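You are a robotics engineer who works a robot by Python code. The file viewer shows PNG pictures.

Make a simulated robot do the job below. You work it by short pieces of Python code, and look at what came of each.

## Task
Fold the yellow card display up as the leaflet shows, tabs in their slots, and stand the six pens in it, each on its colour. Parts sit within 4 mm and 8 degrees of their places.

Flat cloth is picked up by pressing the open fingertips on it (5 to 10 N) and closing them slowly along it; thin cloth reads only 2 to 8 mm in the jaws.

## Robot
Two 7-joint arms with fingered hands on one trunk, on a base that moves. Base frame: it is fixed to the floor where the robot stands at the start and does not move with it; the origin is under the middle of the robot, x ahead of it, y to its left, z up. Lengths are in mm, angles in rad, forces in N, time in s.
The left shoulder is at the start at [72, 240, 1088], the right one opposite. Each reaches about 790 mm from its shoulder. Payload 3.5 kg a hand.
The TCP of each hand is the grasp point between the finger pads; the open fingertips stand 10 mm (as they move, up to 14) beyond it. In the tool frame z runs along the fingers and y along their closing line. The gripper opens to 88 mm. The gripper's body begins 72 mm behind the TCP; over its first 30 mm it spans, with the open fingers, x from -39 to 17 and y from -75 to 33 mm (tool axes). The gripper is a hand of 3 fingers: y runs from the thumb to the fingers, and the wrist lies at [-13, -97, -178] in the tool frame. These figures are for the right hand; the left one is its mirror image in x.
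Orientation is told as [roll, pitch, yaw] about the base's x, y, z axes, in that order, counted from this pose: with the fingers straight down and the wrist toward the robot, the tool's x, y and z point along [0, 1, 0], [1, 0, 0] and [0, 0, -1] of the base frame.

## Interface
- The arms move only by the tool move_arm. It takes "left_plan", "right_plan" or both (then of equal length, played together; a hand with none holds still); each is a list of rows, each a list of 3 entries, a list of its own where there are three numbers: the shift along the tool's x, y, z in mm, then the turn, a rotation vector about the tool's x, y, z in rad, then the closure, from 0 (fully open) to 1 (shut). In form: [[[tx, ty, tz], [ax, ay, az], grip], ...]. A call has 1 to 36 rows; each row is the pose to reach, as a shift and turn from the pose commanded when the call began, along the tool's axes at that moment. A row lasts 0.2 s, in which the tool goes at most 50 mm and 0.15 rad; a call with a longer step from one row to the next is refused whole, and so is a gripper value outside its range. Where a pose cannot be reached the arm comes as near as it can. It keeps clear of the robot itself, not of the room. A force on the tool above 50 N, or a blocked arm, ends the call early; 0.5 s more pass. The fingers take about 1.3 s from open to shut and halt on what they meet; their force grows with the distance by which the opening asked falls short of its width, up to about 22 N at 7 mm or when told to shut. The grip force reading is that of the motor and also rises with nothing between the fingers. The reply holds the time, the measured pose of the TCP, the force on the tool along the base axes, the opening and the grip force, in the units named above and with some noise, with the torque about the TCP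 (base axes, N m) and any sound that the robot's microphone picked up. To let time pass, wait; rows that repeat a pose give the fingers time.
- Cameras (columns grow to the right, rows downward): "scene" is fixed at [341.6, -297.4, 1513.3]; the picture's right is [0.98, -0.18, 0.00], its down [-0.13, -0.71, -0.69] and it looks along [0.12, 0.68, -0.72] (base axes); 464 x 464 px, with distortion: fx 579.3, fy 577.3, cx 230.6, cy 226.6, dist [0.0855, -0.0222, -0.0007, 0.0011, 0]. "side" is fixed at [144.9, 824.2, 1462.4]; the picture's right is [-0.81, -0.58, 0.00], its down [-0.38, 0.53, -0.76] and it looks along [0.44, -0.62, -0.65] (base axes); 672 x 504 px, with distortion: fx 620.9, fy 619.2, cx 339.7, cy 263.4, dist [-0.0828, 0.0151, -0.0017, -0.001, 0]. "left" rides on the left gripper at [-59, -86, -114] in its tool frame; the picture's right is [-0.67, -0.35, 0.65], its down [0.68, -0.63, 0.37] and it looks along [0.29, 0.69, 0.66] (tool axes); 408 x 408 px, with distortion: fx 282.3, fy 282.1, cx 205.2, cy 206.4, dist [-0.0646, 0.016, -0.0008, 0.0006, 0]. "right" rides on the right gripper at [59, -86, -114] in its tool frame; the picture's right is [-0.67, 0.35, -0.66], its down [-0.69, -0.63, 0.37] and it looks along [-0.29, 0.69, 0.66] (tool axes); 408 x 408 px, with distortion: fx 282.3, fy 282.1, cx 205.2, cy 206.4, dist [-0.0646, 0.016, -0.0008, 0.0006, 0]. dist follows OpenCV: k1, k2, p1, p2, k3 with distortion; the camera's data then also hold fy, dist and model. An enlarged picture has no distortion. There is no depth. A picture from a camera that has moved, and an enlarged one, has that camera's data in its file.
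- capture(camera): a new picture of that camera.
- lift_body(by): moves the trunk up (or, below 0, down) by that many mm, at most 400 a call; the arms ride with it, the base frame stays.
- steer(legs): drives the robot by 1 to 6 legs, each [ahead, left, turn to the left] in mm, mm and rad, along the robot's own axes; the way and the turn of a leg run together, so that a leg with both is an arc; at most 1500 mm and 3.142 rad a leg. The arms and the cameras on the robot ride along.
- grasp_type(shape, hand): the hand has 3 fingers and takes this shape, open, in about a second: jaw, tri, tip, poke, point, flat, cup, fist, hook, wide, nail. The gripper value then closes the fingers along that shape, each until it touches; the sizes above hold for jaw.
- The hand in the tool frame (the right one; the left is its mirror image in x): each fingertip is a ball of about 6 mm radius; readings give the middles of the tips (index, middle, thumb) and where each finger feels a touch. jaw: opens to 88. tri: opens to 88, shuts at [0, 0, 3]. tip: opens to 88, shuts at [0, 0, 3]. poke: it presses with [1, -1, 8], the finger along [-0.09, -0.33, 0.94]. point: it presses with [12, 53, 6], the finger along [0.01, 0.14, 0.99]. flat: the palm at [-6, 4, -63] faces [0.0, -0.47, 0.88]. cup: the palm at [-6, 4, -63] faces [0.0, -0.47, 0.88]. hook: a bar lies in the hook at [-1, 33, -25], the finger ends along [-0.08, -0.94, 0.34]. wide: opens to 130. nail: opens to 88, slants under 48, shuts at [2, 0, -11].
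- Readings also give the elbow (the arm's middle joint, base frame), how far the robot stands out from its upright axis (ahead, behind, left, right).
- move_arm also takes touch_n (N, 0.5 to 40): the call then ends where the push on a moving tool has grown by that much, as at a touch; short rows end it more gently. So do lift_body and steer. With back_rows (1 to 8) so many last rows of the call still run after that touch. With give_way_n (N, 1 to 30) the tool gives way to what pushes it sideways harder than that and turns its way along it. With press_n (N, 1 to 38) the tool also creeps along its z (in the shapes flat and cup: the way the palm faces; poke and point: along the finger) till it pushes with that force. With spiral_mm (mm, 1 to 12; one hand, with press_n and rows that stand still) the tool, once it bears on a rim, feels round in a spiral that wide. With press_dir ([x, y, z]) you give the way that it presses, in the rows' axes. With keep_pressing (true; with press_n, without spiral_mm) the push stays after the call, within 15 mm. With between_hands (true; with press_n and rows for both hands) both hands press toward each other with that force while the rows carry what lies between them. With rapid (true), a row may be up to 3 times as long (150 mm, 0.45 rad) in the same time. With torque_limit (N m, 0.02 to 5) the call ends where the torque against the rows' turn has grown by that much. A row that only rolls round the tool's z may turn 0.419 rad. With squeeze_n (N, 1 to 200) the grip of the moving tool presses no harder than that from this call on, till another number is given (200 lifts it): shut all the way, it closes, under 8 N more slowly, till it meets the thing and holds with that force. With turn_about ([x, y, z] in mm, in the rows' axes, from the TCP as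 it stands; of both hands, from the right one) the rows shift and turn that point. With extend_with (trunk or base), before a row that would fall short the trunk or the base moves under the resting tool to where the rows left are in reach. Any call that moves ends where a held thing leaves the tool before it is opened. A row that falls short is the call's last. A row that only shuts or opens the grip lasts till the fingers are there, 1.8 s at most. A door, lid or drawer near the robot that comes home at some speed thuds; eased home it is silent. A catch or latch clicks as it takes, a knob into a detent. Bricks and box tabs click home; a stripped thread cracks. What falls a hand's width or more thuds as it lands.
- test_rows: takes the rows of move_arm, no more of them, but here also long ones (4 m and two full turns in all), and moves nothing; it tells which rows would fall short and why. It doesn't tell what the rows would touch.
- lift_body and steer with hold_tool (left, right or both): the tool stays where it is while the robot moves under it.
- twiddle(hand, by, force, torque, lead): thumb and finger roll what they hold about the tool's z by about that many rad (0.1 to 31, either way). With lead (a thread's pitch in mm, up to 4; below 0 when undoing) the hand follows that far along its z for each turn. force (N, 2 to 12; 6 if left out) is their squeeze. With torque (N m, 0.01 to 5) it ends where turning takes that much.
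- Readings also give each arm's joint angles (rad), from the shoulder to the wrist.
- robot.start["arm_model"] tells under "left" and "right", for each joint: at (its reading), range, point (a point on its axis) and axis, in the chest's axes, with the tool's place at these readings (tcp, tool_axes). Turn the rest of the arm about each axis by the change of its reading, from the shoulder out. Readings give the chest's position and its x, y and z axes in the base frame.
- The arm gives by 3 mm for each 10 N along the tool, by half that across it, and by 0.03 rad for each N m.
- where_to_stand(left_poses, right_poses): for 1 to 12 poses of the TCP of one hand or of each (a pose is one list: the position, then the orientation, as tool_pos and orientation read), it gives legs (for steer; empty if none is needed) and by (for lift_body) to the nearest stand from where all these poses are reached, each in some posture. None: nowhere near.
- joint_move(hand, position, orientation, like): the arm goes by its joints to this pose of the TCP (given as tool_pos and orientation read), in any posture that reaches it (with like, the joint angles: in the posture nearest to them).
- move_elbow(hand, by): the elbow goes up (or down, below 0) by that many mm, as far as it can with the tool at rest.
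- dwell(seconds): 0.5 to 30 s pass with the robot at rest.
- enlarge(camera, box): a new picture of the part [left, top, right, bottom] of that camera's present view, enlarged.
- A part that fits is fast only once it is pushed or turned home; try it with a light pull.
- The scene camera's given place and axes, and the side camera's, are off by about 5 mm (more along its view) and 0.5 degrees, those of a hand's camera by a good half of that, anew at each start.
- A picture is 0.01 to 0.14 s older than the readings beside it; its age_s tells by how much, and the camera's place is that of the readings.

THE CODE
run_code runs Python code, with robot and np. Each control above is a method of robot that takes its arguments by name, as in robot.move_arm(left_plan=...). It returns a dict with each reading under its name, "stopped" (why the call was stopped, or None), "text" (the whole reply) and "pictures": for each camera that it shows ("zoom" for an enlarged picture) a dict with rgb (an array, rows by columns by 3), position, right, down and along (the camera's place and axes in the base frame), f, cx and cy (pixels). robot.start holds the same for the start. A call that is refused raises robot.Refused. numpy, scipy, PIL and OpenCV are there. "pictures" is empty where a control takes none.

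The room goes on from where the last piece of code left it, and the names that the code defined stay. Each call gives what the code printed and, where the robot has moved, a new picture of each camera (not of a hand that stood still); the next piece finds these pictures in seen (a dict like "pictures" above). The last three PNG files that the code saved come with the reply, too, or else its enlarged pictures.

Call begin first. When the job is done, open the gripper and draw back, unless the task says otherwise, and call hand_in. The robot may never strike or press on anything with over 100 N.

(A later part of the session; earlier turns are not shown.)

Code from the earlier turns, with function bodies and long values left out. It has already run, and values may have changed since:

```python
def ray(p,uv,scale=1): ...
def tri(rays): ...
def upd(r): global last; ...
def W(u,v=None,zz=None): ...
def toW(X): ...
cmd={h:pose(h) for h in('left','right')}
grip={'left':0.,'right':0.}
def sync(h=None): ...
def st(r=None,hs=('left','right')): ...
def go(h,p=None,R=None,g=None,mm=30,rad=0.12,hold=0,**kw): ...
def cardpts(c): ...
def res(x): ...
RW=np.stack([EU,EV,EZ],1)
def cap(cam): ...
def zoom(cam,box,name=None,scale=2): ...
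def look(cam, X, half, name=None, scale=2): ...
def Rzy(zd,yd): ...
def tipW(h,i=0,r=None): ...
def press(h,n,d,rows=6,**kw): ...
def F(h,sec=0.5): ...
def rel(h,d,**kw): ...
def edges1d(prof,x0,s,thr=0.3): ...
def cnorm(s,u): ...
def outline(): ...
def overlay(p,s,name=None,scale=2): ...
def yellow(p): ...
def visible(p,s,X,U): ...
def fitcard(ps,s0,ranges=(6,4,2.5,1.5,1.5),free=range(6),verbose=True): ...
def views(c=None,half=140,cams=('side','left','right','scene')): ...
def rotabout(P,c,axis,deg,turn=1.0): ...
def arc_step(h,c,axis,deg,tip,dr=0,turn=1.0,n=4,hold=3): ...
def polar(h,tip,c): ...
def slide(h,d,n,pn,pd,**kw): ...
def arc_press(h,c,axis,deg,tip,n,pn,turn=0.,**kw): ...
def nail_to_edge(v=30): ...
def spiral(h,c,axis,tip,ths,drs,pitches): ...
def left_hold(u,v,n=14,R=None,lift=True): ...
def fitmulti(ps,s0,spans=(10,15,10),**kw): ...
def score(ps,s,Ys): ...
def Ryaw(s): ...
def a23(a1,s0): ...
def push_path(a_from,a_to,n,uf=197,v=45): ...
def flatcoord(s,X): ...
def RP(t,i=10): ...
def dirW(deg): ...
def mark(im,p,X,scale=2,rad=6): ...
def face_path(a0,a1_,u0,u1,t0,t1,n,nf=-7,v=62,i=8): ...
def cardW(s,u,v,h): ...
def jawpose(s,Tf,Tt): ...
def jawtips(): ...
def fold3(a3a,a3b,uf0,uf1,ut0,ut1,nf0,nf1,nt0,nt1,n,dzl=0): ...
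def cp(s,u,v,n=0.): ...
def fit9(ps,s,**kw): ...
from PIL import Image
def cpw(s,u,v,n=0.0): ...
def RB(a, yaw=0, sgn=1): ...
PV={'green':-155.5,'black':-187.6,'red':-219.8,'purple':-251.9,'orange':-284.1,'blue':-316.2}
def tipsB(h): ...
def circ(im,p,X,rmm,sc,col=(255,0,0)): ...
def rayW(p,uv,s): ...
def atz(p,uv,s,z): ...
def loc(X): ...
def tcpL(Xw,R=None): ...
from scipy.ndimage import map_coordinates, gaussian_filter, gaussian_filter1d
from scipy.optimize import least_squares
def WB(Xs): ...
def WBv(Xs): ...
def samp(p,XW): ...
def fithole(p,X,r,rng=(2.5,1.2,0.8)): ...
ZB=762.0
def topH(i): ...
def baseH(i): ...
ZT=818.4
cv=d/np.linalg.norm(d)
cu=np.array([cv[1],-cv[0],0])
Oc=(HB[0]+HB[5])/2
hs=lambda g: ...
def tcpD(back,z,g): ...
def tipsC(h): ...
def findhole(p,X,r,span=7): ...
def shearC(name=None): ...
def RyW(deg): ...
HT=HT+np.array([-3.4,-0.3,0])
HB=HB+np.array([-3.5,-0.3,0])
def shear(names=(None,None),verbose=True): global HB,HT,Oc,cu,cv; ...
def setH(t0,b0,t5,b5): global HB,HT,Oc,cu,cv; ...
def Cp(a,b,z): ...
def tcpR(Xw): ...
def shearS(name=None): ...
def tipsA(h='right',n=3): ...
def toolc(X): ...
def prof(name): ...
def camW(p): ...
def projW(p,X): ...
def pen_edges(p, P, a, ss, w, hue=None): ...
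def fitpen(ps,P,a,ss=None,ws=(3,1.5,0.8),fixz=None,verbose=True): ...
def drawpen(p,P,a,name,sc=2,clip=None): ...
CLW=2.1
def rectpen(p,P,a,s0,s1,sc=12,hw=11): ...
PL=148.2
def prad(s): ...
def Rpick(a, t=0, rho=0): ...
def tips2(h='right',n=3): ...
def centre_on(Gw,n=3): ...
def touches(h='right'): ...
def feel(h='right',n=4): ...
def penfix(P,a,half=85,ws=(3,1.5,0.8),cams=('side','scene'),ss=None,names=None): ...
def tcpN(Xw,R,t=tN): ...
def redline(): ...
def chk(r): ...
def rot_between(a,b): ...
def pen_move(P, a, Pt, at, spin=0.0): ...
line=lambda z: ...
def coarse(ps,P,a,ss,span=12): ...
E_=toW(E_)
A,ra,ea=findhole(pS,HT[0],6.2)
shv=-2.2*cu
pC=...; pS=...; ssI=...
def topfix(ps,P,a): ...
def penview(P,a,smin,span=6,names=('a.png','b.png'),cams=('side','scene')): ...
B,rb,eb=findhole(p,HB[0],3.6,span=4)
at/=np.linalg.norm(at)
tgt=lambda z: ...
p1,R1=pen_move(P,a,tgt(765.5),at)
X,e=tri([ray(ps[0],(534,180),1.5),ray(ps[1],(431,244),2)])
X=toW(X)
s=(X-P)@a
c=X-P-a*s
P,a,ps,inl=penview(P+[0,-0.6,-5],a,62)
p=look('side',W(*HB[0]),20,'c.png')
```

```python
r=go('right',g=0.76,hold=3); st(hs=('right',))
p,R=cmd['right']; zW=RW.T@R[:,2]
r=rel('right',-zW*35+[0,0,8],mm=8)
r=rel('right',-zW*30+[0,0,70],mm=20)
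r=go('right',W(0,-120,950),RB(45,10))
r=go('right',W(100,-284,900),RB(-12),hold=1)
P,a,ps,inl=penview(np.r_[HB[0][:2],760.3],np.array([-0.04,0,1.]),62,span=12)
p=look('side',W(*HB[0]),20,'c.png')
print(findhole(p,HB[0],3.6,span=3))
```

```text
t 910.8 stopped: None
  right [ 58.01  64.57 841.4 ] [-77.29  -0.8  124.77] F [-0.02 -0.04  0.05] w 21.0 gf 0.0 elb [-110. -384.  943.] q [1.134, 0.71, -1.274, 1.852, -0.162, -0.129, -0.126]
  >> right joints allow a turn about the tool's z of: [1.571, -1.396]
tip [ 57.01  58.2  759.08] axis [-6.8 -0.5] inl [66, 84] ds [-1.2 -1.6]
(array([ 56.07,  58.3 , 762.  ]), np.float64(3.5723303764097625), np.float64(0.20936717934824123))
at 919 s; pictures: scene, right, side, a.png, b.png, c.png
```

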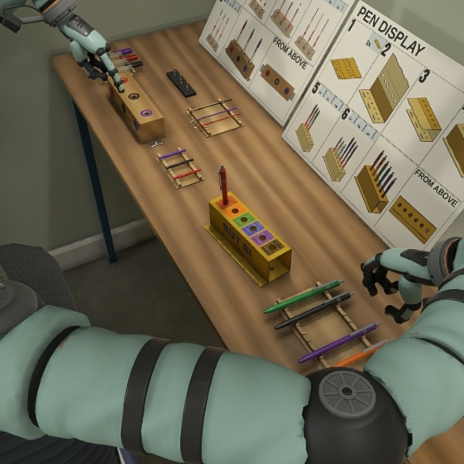

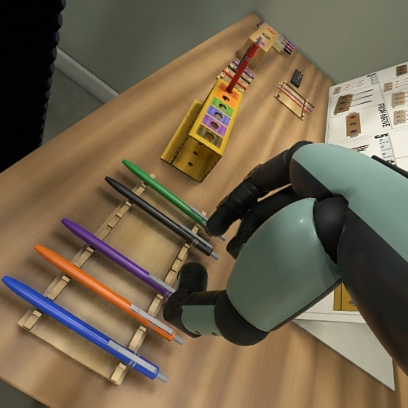

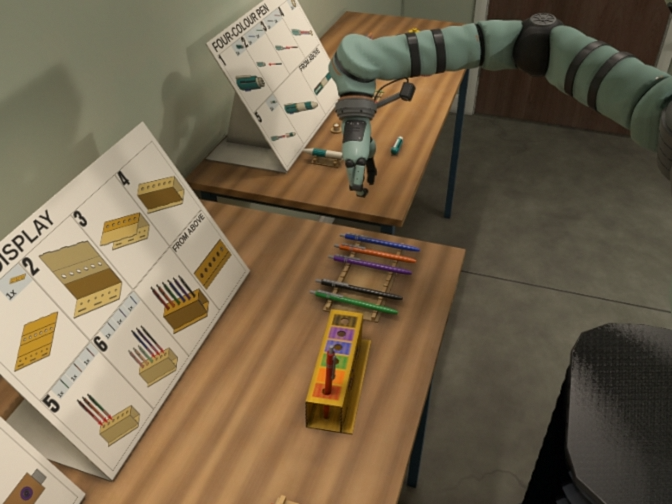

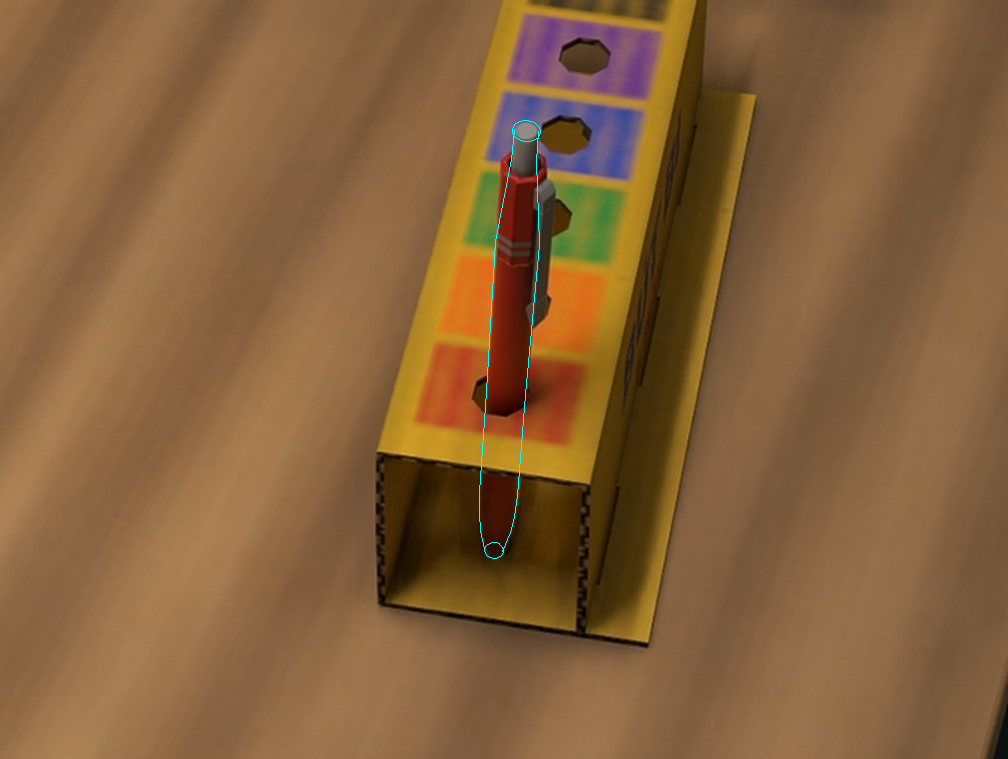

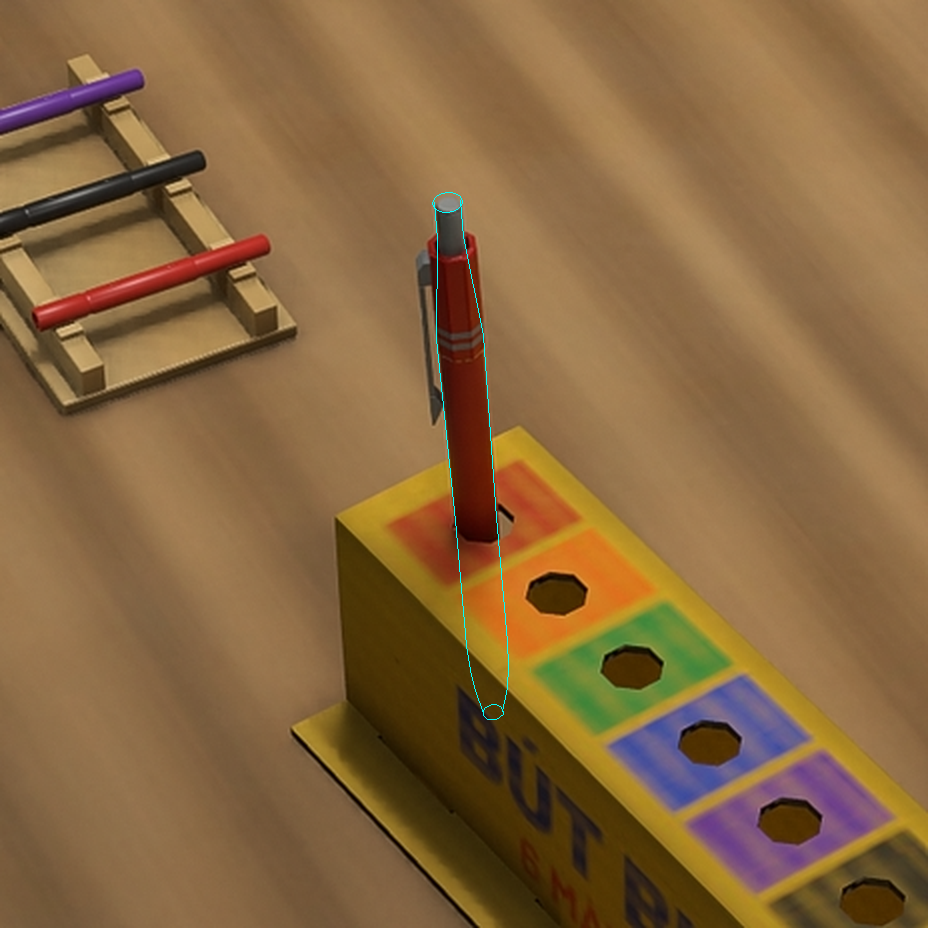

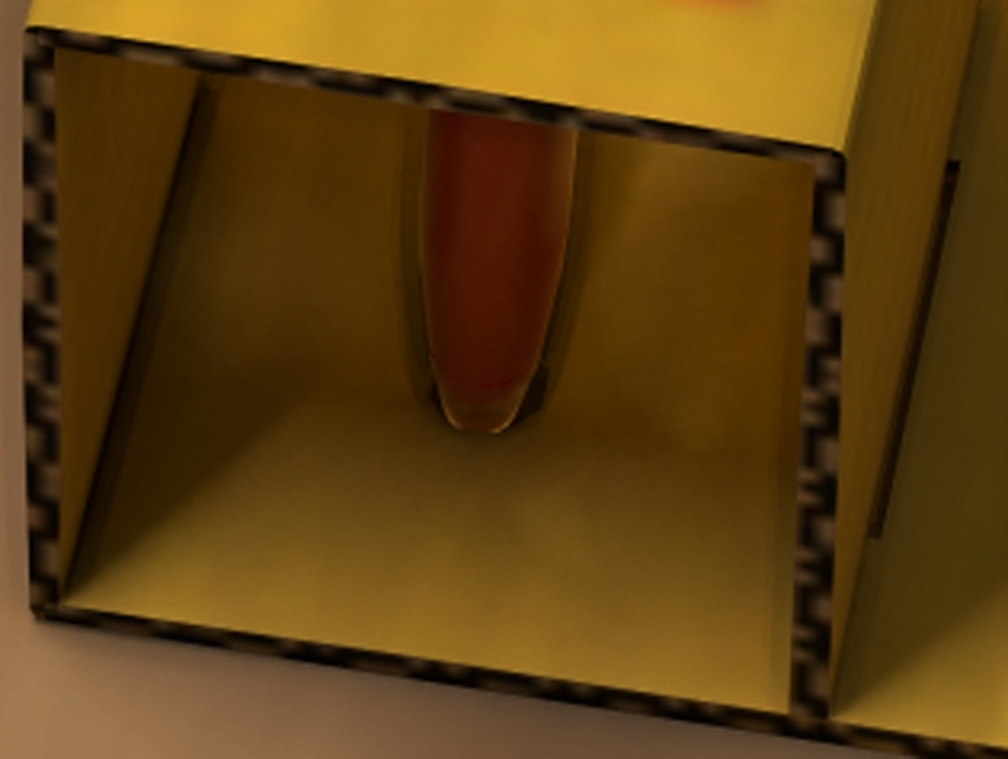

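```python
def clipfit(ps,P,a,ref,black=False,srange=(100,112,121,128),plot=None,rng=90):
    ref=ref-a*(ref@a); ref=ref/np.linalg.norm(ref); b=np.cross(a,ref)
    ss=np.r_[np.arange(srange[0],srange[1],0.5),np.arange(srange[2],srange[3],0.5)]
    t=np.arange(-10,10,0.05); phis=np.radians(np.arange(-rng,rng+.1,0.5)); S=np.zeros(len(phis)); strips=[]; per=[]
    for p in ps:
        C=camW(p); X=P+ss[:,None]*a; n=np.cross(a,X-C); n/=np.linalg.norm(n,axis=1)[:,None]
        I=np.median(samp(p,X[:,None,:]+n[:,None,:]*t[None,:,None]),0); strips.append(I)
        sat=(I.max(1)-I.min(1))/(I.max(1)+3); G=np.clip((0.36-sat)/0.08,-1,1)
        if black:
            dark=np.percentile(I.mean(1)[abs(t)<4],20); G=np.minimum(G,np.clip((I.mean(1)/dark-1.55)/0.25,-1,1))
        n0=n.mean(0); d=np.cross(n0,a); d*=np.sign(d@(C-P)); Sp=np.zeros(len(phis))
        for k,ph in enumerate(phis):
            c=ref*np.cos(ph)+b*np.sin(ph); e=np.cross(a,c)
            cs=[(h*c+w*e)@n0 for h in (CH0,CH1) for w in (-CLW,CLW)]
            m=(t>min(cs))&(t<max(cs))
            if c@d<-0.35: m&=abs(t)>4.5
            Sp[k]=G[m].sum()*0.05
        S+=Sp; per.append(float(np.degrees(phis[Sp.argmax()])))
    ph=phis[S.argmax()]
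    if plot is not None: plot.extend(strips)
    return np.degrees(ph),ref*np.cos(ph)+b*np.sin(ph),np.round(per,1)
CH0,CH1,CLW=5.6,6.9,2.15
Pred,ared=P,a
strips=[]
print('red',clipfit(ps,P,a,-cu,plot=strips))
RK={}
for nm in ('green','black','purple','orange','blue'):
    P=np.array([10.7,PV[nm],776.4]); a=np.array([1.,0,0])
    pp=[look('side',W(*(P+a*74)),100),look('scene',W(*(P+a*74)),85)]
    ss=np.r_[np.arange(3,88,1.5),np.arange(141,147.1,0.5)]
    P,a=coarse(pp,P,a,ss,5); P,a,inl=fitpen(pp,P,a,ss=ss,ws=(1,0.7))
    print(nm,clipfit(pp,P,a,np.array([0,0,1.]),black=nm=='black',plot=strips)); RK[nm]=(P,a)
Image.fromarray(np.concatenate([np.repeat(np.repeat(s[None],50,0),2,1) for s in strips],0).clip(0,255).astype(np.uint8)).save('a.png')
st(hs=('right',))
```

```text
red (np.float64(-29.500000000000004), array([-0.94,  0.34, -0.06]), array([ 67.5, -34.5]))
pen tip [  10.69 -152.95  776.37] axis [ 1.   -0.03  0.  ] inl [129, 140] med 0.05
green (np.float64(-13.0), array([0.01, 0.22, 0.97]), array([-13. , -12.5]))
pen tip [  10.7  -186.45  776.39] axis [1. 0. 0.] inl [135, 140] med 0.05
black (np.float64(-21.0), array([-0.  ,  0.36,  0.93]), array([-19., -21.]))
pen tip [  10.7  -251.85  776.45] axis [1. 0. 0.] inl [136, 135] med 0.05
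purple (np.float64(-2.0), array([-0.  ,  0.03,  1.  ]), array([ 3. , -2.5]))
pen tip [  10.69 -284.12  776.38] axis [1. 0. 0.] inl [138, 74] med 0.05
orange (np.float64(0.0), array([-0., -0.,  1.]), array([ 9.5, -4.5]))
pen tip [  10.7  -319.89  773.62] axis [1.   0.01 0.01] inl [136, 16] med 0.08
blue (np.float64(3.5), array([-0.01, -0.06,  1.  ]), array([ 3.5, -3.5]))
t 918.6 stopped: None
  right [ 102.18 -284.37  899.6 ] [12.38 -0.17 89.88] F [ 0.13 -0.57 -0.6 ] w 21.1 gf 0.0 elb [-122. -469. 1106.] q [1.55, 1.196, -1.346, 1.257, 2.876, -1.672, -0.702]
  >> right joints allow a turn about the tool's z of: [3.316, -0.175]
at 919 s; pictures: a.png
```

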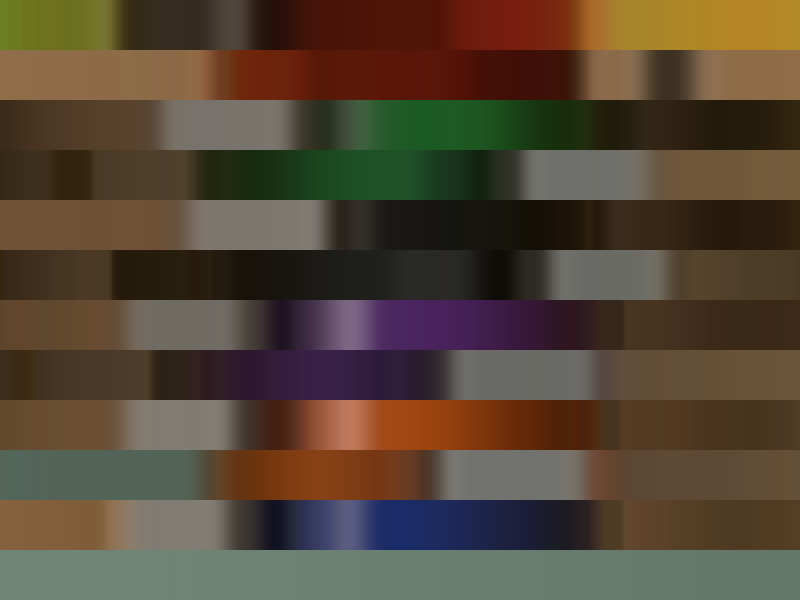

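```python
def clipfit(ps,P,a,ref,srange=(100,112,121,128),plot=None,rng=70):
    ref=ref-a*(ref@a); ref=ref/np.linalg.norm(ref); b=np.cross(a,ref)
    ss=np.r_[np.arange(srange[0],srange[1],0.5),np.arange(srange[2],srange[3],0.5)]
    t=np.arange(-10,10,0.05); phis=np.radians(np.arange(-rng,rng+.1,0.5)); S=np.zeros(len(phis)); per=[]
    for p in ps:
        C=camW(p); X=P+ss[:,None]*a; n=np.cross(a,X-C); n/=np.linalg.norm(n,axis=1)[:,None]
        I=np.median(samp(p,X[:,None,:]+n[:,None,:]*t[None,:,None]),0)
        if plot is not None: plot.append(I)
        m=np.linalg.norm(gaussian_filter1d(np.sqrt(I+4),4,axis=0,order=1,mode='nearest'),axis=1); m=np.sqrt(m)
        sat=(I.max(1)-I.min(1))/(I.max(1)+3); G=np.clip((0.5-sat)/0.1,-1,1)
        n0=n.mean(0); d=np.cross(n0,a); d*=np.sign(d@(C-P)); Sp=np.zeros(len(phis))
        for k,ph in enumerate(phis):
            c=ref*np.cos(ph)+b*np.sin(ph); e=np.cross(a,c); e=e*np.sign(e@d+1e-9)
            pts=[CH1*c+CLW*e, CH0*c+CLW*e, (CH1*c-CLW*e) if c@d>0 else (CH0*c-CLW*e)]
            tt=np.array([q@n0 for q in pts]); mk=(t>tt.min()+0.15)&(t<tt.max()-0.15)
            Sp[k]=np.interp(tt,t,m).sum()+0.5*G[mk].mean()
        S+=Sp; per.append(float(np.degrees(phis[Sp.argmax()])))
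    ph=phis[S.argmax()]
    return round(float(np.degrees(ph)),1),ref*np.cos(ph)+b*np.sin(ph),np.round(per,1)
CH0,CH1,CLW=6.1,7.2,2.1
print('red',clipfit(ps,Pred,ared,-cu))
r=robot.move_elbow(hand='right',by=-150); upd(r); sync('right')
r=robot.grasp_type(shape='tip',hand='right'); upd(r); sync('right'); grip['right']=0.0
st(hs=('right',))
dK=np.array([-1,-2.2,-1.2]); tT=np.array([0.5,0,2.8])
def tcpT(Xw,R): return W(*(np.array(Xw)-dK))-R@tT
G=Pred+ared*82; Rg=RB(78,-8); zg=RW.T@Rg[:,2]
chk(go('right',W(20,-130,950),RB(33,0),g=0.75))
chk(go('right',tcpT(G-zg*60+[0,0,60],Rg),Rg))
chk(go('right',tcpT(G-zg*22,Rg),Rg,mm=15,hold=2)); st(hs=('right',))
T=tips2()+dK; print(T.round(1),G.round(1),(T.mean(0)-(G-zg*22)).round(1))
T3=[W(*t) for t in T]
for cam,nm,sc in (('side','a.png',1.5),('scene','b.png',2)):
    p=look(cam,W(*(G-zg*10)),40)
    im=Image.fromarray(p['rgb']); im=im.resize((int(im.width*sc),int(im.height*sc)),Image.LANCZOS)
    for t,rr in zip(T3,(5.7,6.5)): circ(im,p,t,rr,sc)
    im.save(nm)
```

```text
red (-31.0, array([-0.93,  0.36, -0.06]), array([-30., -34.]))
t 921.2 stopped: None
  right [ 102.33 -284.21  899.8 ] [12.26 -0.17 89.94] F [-0.26  0.5   0.6 ] w 78.3 gf 0.0 elb [-111. -399.  958.] q [1.07, 0.682, -0.044, 1.227, 2.651, -2.782, 0.232]
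t 927.5 stopped: None
  right [ 26.77  63.77 845.4 ] [-78.04  -0.06  81.97] F [-0.13 -0.12  0.03] w 22.0 gf 0.1 elb [-184. -285.  830.] q [0.789, 0.267, -1.141, 1.991, -0.201, -1.323, 0.052]
  >> right joints allow a turn about the tool's z of: [1.396, -1.745]
[[ 30.7  77.6 844.1]
 [ 25.   43.  843.4]] [ 51.4  57.8 840.9] [-2.2 -0.4 -1.7]
at 929 s; pictures: scene, right, side, a.png, b.png
```

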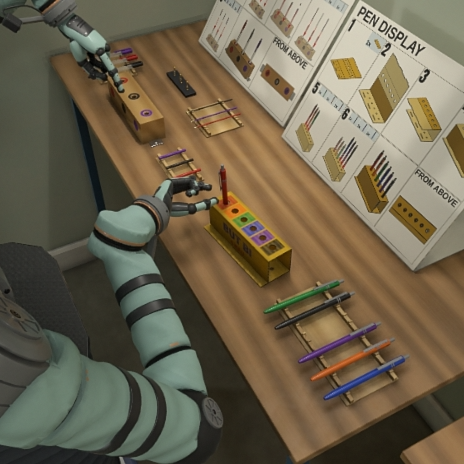

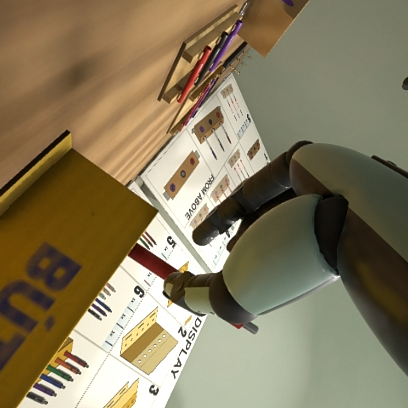

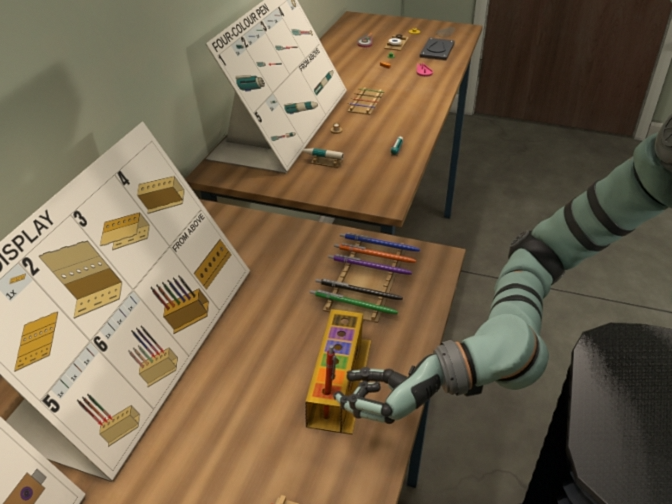

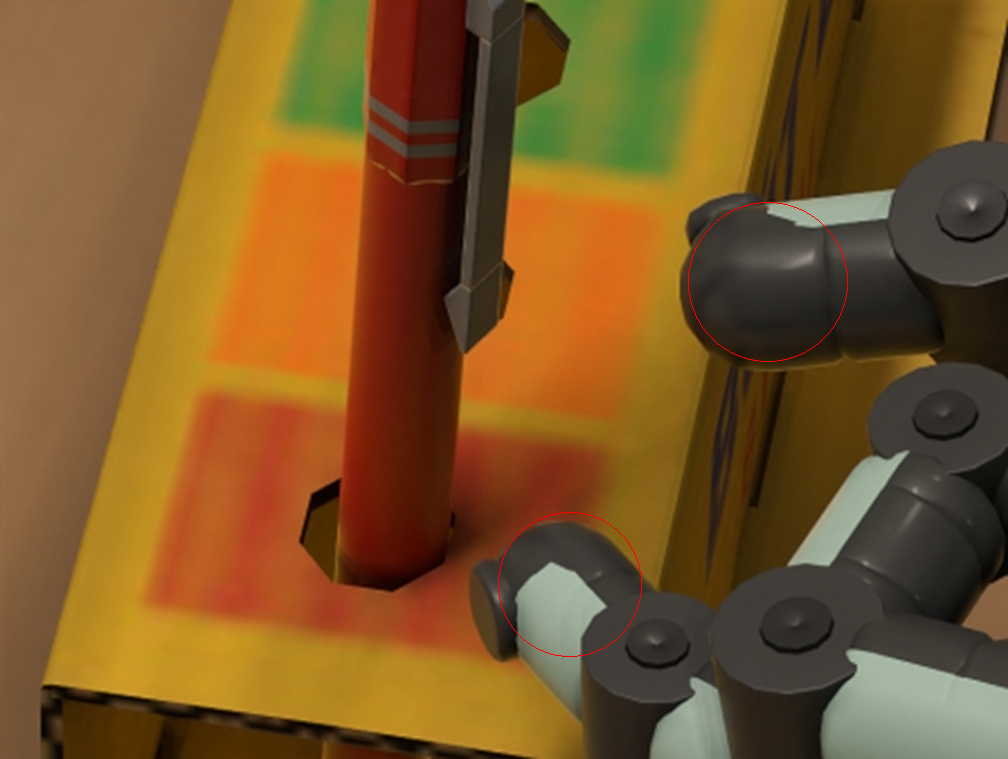

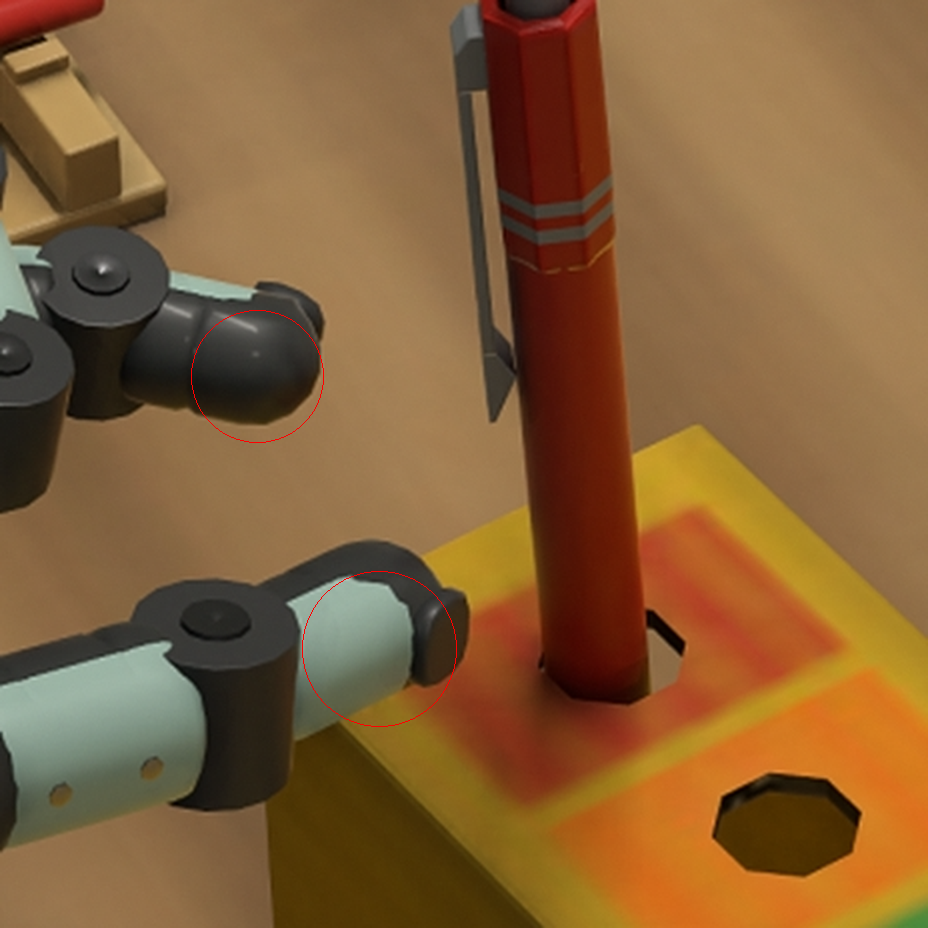

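```python
dK=np.array([-0.7,-0.7,0.1])
G=Pred+ared*80.5
e,T=centre_on(G,n=2); chk(rel('right',e-zg*4,mm=6,hold=1))
e,T=centre_on(G+zg*0.3,n=2); print(e.round(1)); chk(rel('right',e,mm=2,hold=1,g=0.81))
e,T=centre_on(G+zg*0.3,n=2); print(e.round(1))
r=go('right',g=1.0,hold=3,squeeze_n=5); feel(n=3)
P,a,ps,inl=penview(Pred,ared,62,span=8)
print(clipfit(ps,P,a,-cu))
```

```text
[ 5.4  0.7 -1.8]
[-1.6 -1.2 -0.3]
t 935.2 touch [[0.8, 5.2, 2.9], [1.2, -3.9, 1.9]] tips [[0.7, 8.4, 2.4], [-0.1, -8.7, 1.8]] dz [0.53 0.13] w 8.4 gf 4.7
tip [ 56.59  57.91 758.95] axis [-5.6  2.9] inl [51, 66] ds [ 0.35 -0.3 ]
(-29.5, array([-0.94,  0.34, -0.06]), array([-28.5, -34. ]))
at 935 s; pictures: scene, right, side, a.png, b.png
```

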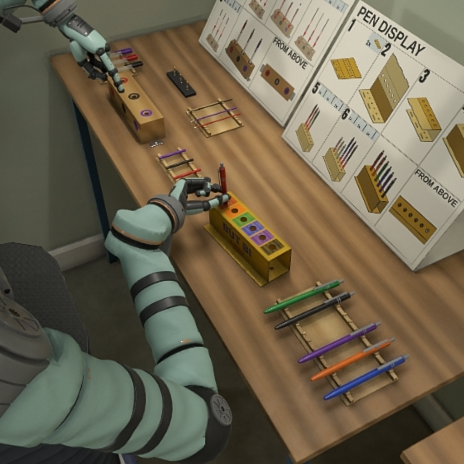

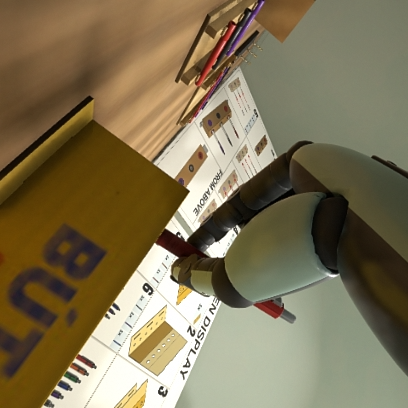

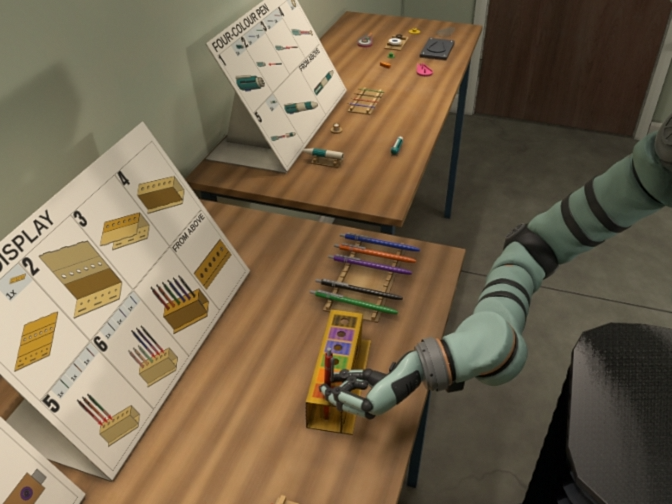

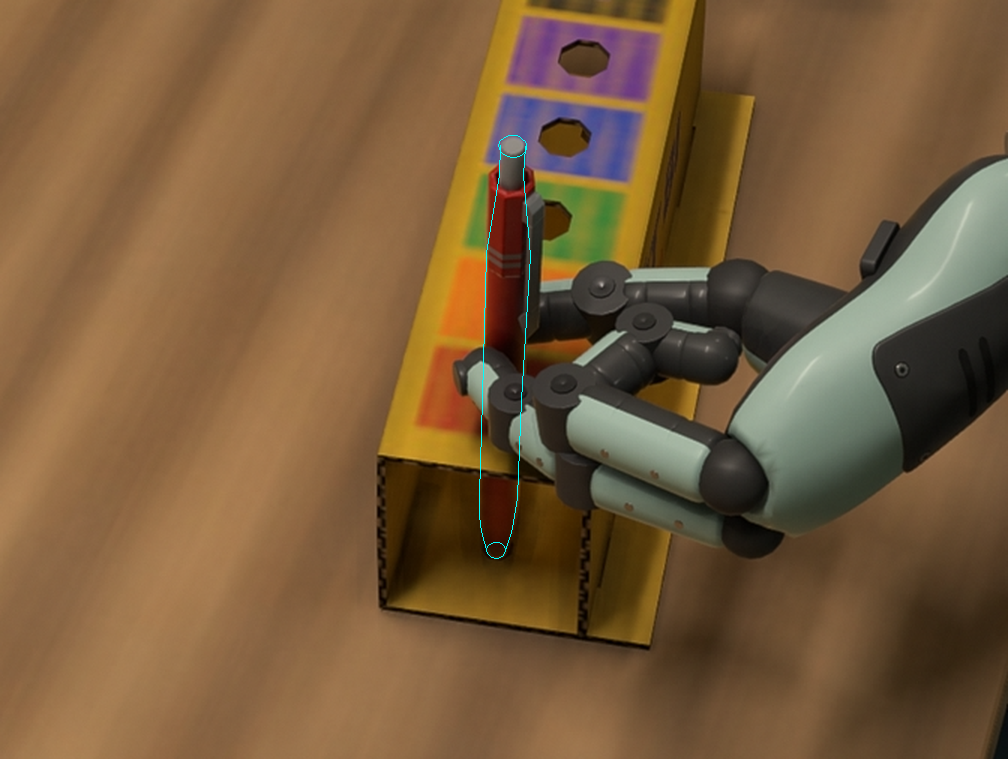

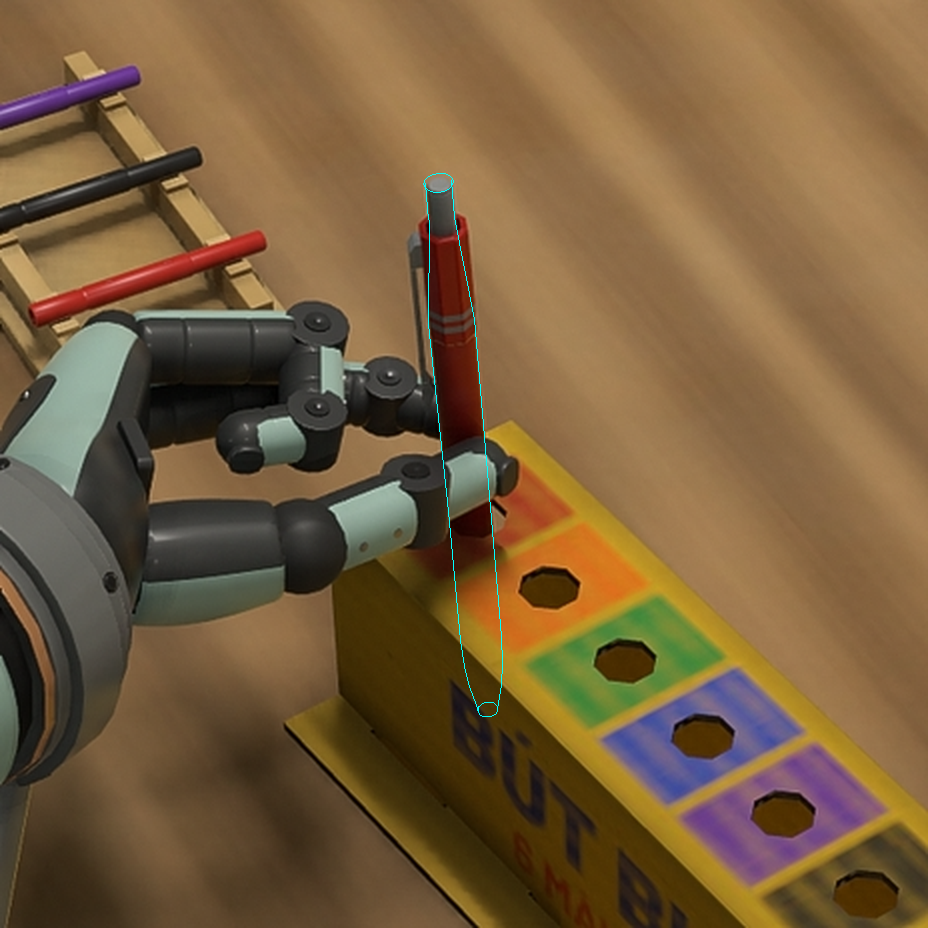

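```python
PL=147.0
def prad(s): return np.interp(s,[0,2,4,7,10,13,16,20,109.5,110,137,137.01,148.4],[2.12,2.5,2.96,3.4,3.72,4.0,4.22,4.38,4.38,4.7,4.7,2.55,2.55])
SH=-2.2; VH6=np.linspace(65.75,-65.75,6)
def track(free,span=5,verbose=True,cams=('side','scene')):
    global HT,HB,cu,cv,Oc
    pts=[]
    for cam in cams:
        c=HT[free].mean(0); p=look(cam,W(*c),max(35,13*len(free)+12))
        for i in free:
            A,ra,ea=findhole(p,HT[i],6.2,span=span)
            if ea<0.15 and abs(ra-6.21)<0.1: pts.append((i,A,cam))
    th0=np.arctan2(cu[1],cu[0])
    def mod(x,i): return x[:2]+VH6[i]*np.array([-np.sin(x[2]),np.cos(x[2])])
    if not pts: print('no holes seen'); return False
    f=lambda x:np.r_[np.concatenate([mod(x,i)-A[:2] for i,A,_ in pts]),(x[2]-th0)*1.0]
    so=least_squares(f,np.r_[HT.mean(0)[:2],th0],loss='cauchy',f_scale=0.4); x=so.x
    cu=np.array([np.cos(x[2]),np.sin(x[2]),0]); cv=np.array([-cu[1],cu[0],0])
    HT=np.array([np.r_[mod(x,i),ZT] for i in range(6)]); HB=HT-SH*cu; HB[:,2]=ZB; Oc=HB.mean(0)*[1,1,0]
    if verbose: print('display',Oc[:2].round(2),'yaw %.2f'%np.degrees(x[2]),'n',len(pts),'maxres %.2f'%abs(so.fun).max())
    return True
def penrel(P,a,i):
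    f=lambda z:(P+a*(z-P[2])/a[2]-HB[i])
    g=lambda d:(round(d@cu,2),round(d@cv,2))
    print('  rel base hole: tip',[float(x) for x in g(f(761))],'top',[float(x) for x in g(f(818))],'mid',[float(x) for x in g(f(834))],'tipz %.2f'%P[2],'tilt %.2f'%np.degrees(np.arccos(a[2])))
HT=np.linspace(np.r_[53.9,57.9,ZT],np.r_[71.6,-73,ZT],6)
track([1,2,3,4,5]); P=P+a*1.2; penrel(P,a,0)
p1,R1=pen_move(P,a,P,a,spin=30)
chk(go('right',p1,R1,rad=0.05,hold=1)); st(hs=('right',))
P,a,ps,inl=penview(P,a,62,span=6); print(clipfit(ps,P,a,-cu)); track([1,2,3,4,5]); penrel(P,a,0)
```

```text
display [64.74 -6.54] yaw 7.76 n 7 maxres 0.84
  rel base hole: tip [0.51, -0.72] top [-2.45, 1.35] mid [-3.28, 1.94] tipz 760.15 tilt 3.63
t 937.8 stopped: None
  right [ 49.79  61.22 839.4 ] [-77.23   1.72 111.65] F [ 1.28 -0.93  0.9 ] w 8.3 gf 4.6 elb [-122. -375.  922.] q [1.058, 0.651, -1.253, 1.97, -0.098, -0.565, -0.052]
  >> right_touch: [[1.5, 6.5, 2.8], -, [-0.2, -4.2, 2.1]]
  >> right joints allow a turn about the tool's z of: [1.047, -1.745]
tip [ 55.52  59.31 760.06] axis [-5.4  1.3] inl [59, 55] ds [-0.75  0.4 ]
(1.5, array([-0.99, -0.16, -0.05]), array([-13.,   0.]))
display [64.42 -5.13] yaw 8.43 n 7 maxres 0.88
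  rel base hole: tip [0.6, -0.67] top [-2.34, 0.52] mid [-3.17, 0.85] tipz 760.06 tilt 3.18
at 938 s; pictures: scene, right, side, a.png, b.png
```

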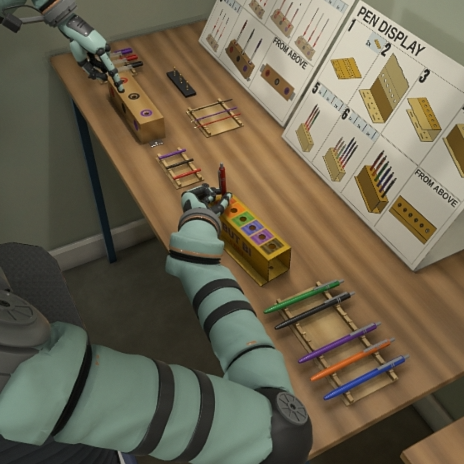

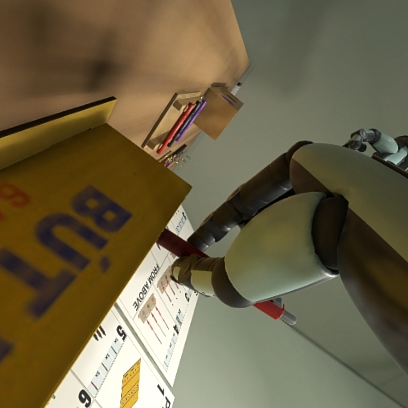

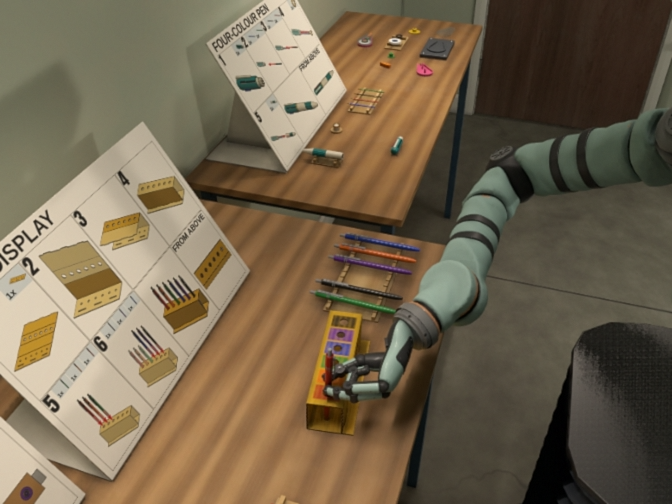

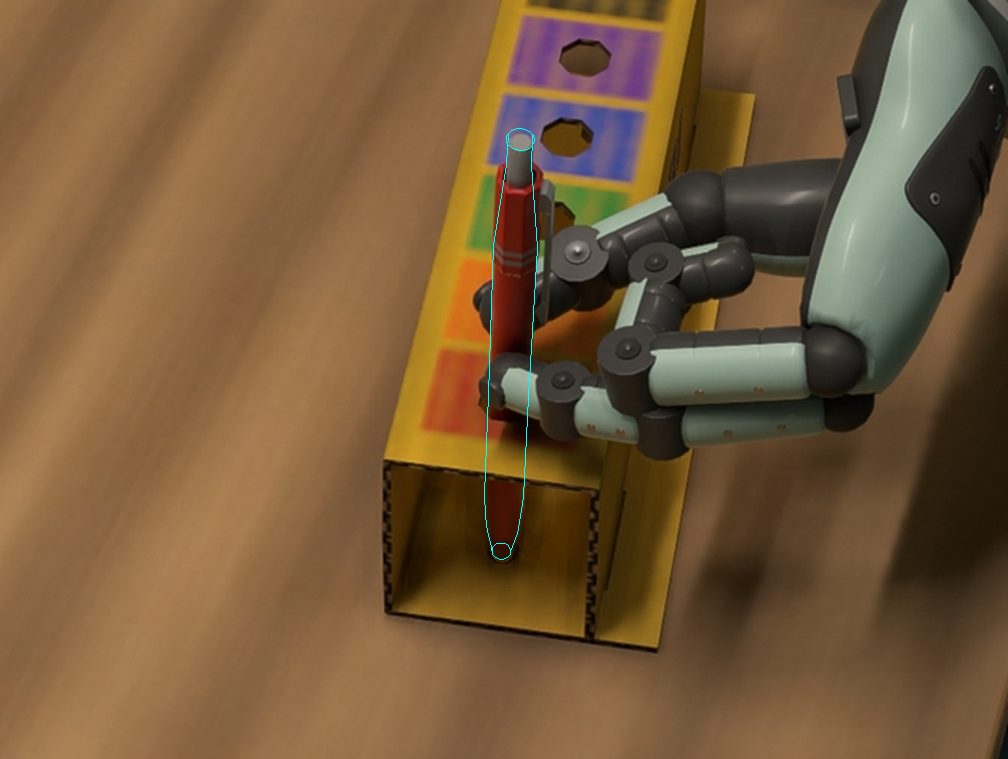

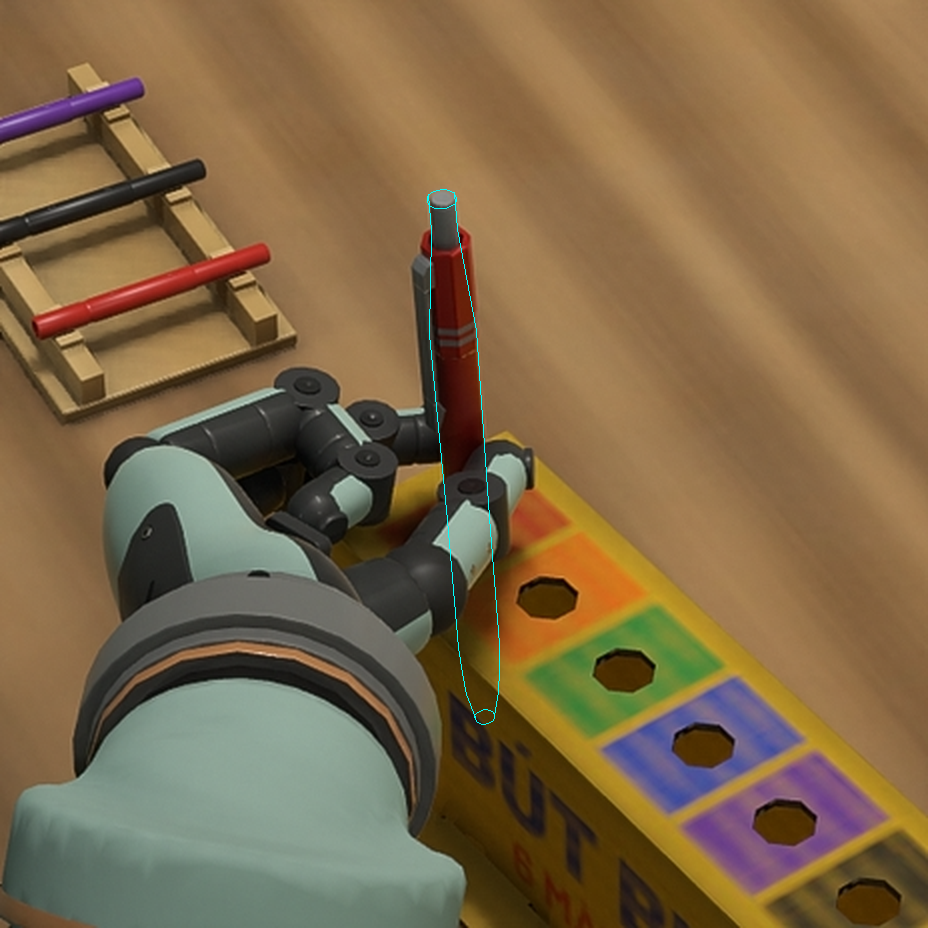

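```python
def upright(i,P,a,tipcu=-0.6,tilt=-0.004,z=760.6,spin=0.0,mm=1.0):
    at=np.array([0,0,1.])+tilt*cu; at/=np.linalg.norm(at); Pt=HB[i]+cu*tipcu; Pt[2]=z
    p1,R1=pen_move(P,a,Pt,at,spin); chk(go('right',p1,R1,mm=mm,rad=0.02,hold=1)); return Pt,at
P,a=upright(0,P,a)
P,a,ps,inl=penview(P,a,62,span=6); track([1,2,3,4,5]); penrel(P,a,0); st(hs=('right',))
p=look('side',W(*HB[0]),20,'c.png')
```

```text
tip [ 54.81  60.44 760.54] axis [-1.5  1.2] inl [56, 52] ds [ 0.45 -0.7 ]
display [64.45 -4.86] yaw 8.37 n 7 maxres 0.88
  rel base hole: tip [-0.04, 0.27] top [-0.79, 1.07] mid [-1.0, 1.3] tipz 760.54 tilt 1.11
t 938.8 stopped: None
  right [ 53.62  60.73 839.4 ] [-74.54  -0.11 112.  ] F [ 0.57 -0.18  0.8 ] w 8.3 gf 5.4 elb [-116. -376.  928.] q [1.082, 0.66, -1.255, 1.963, -0.045, -0.545, -0.033]
  >> right_touch: [[1.0, 6.8, 3.4], -, [0.8, -3.0, 1.6]]
  >> right joints allow a turn about the tool's z of: [1.047, -1.571]
at 939 s; pictures: scene, side, a.png, b.png, c.png
```

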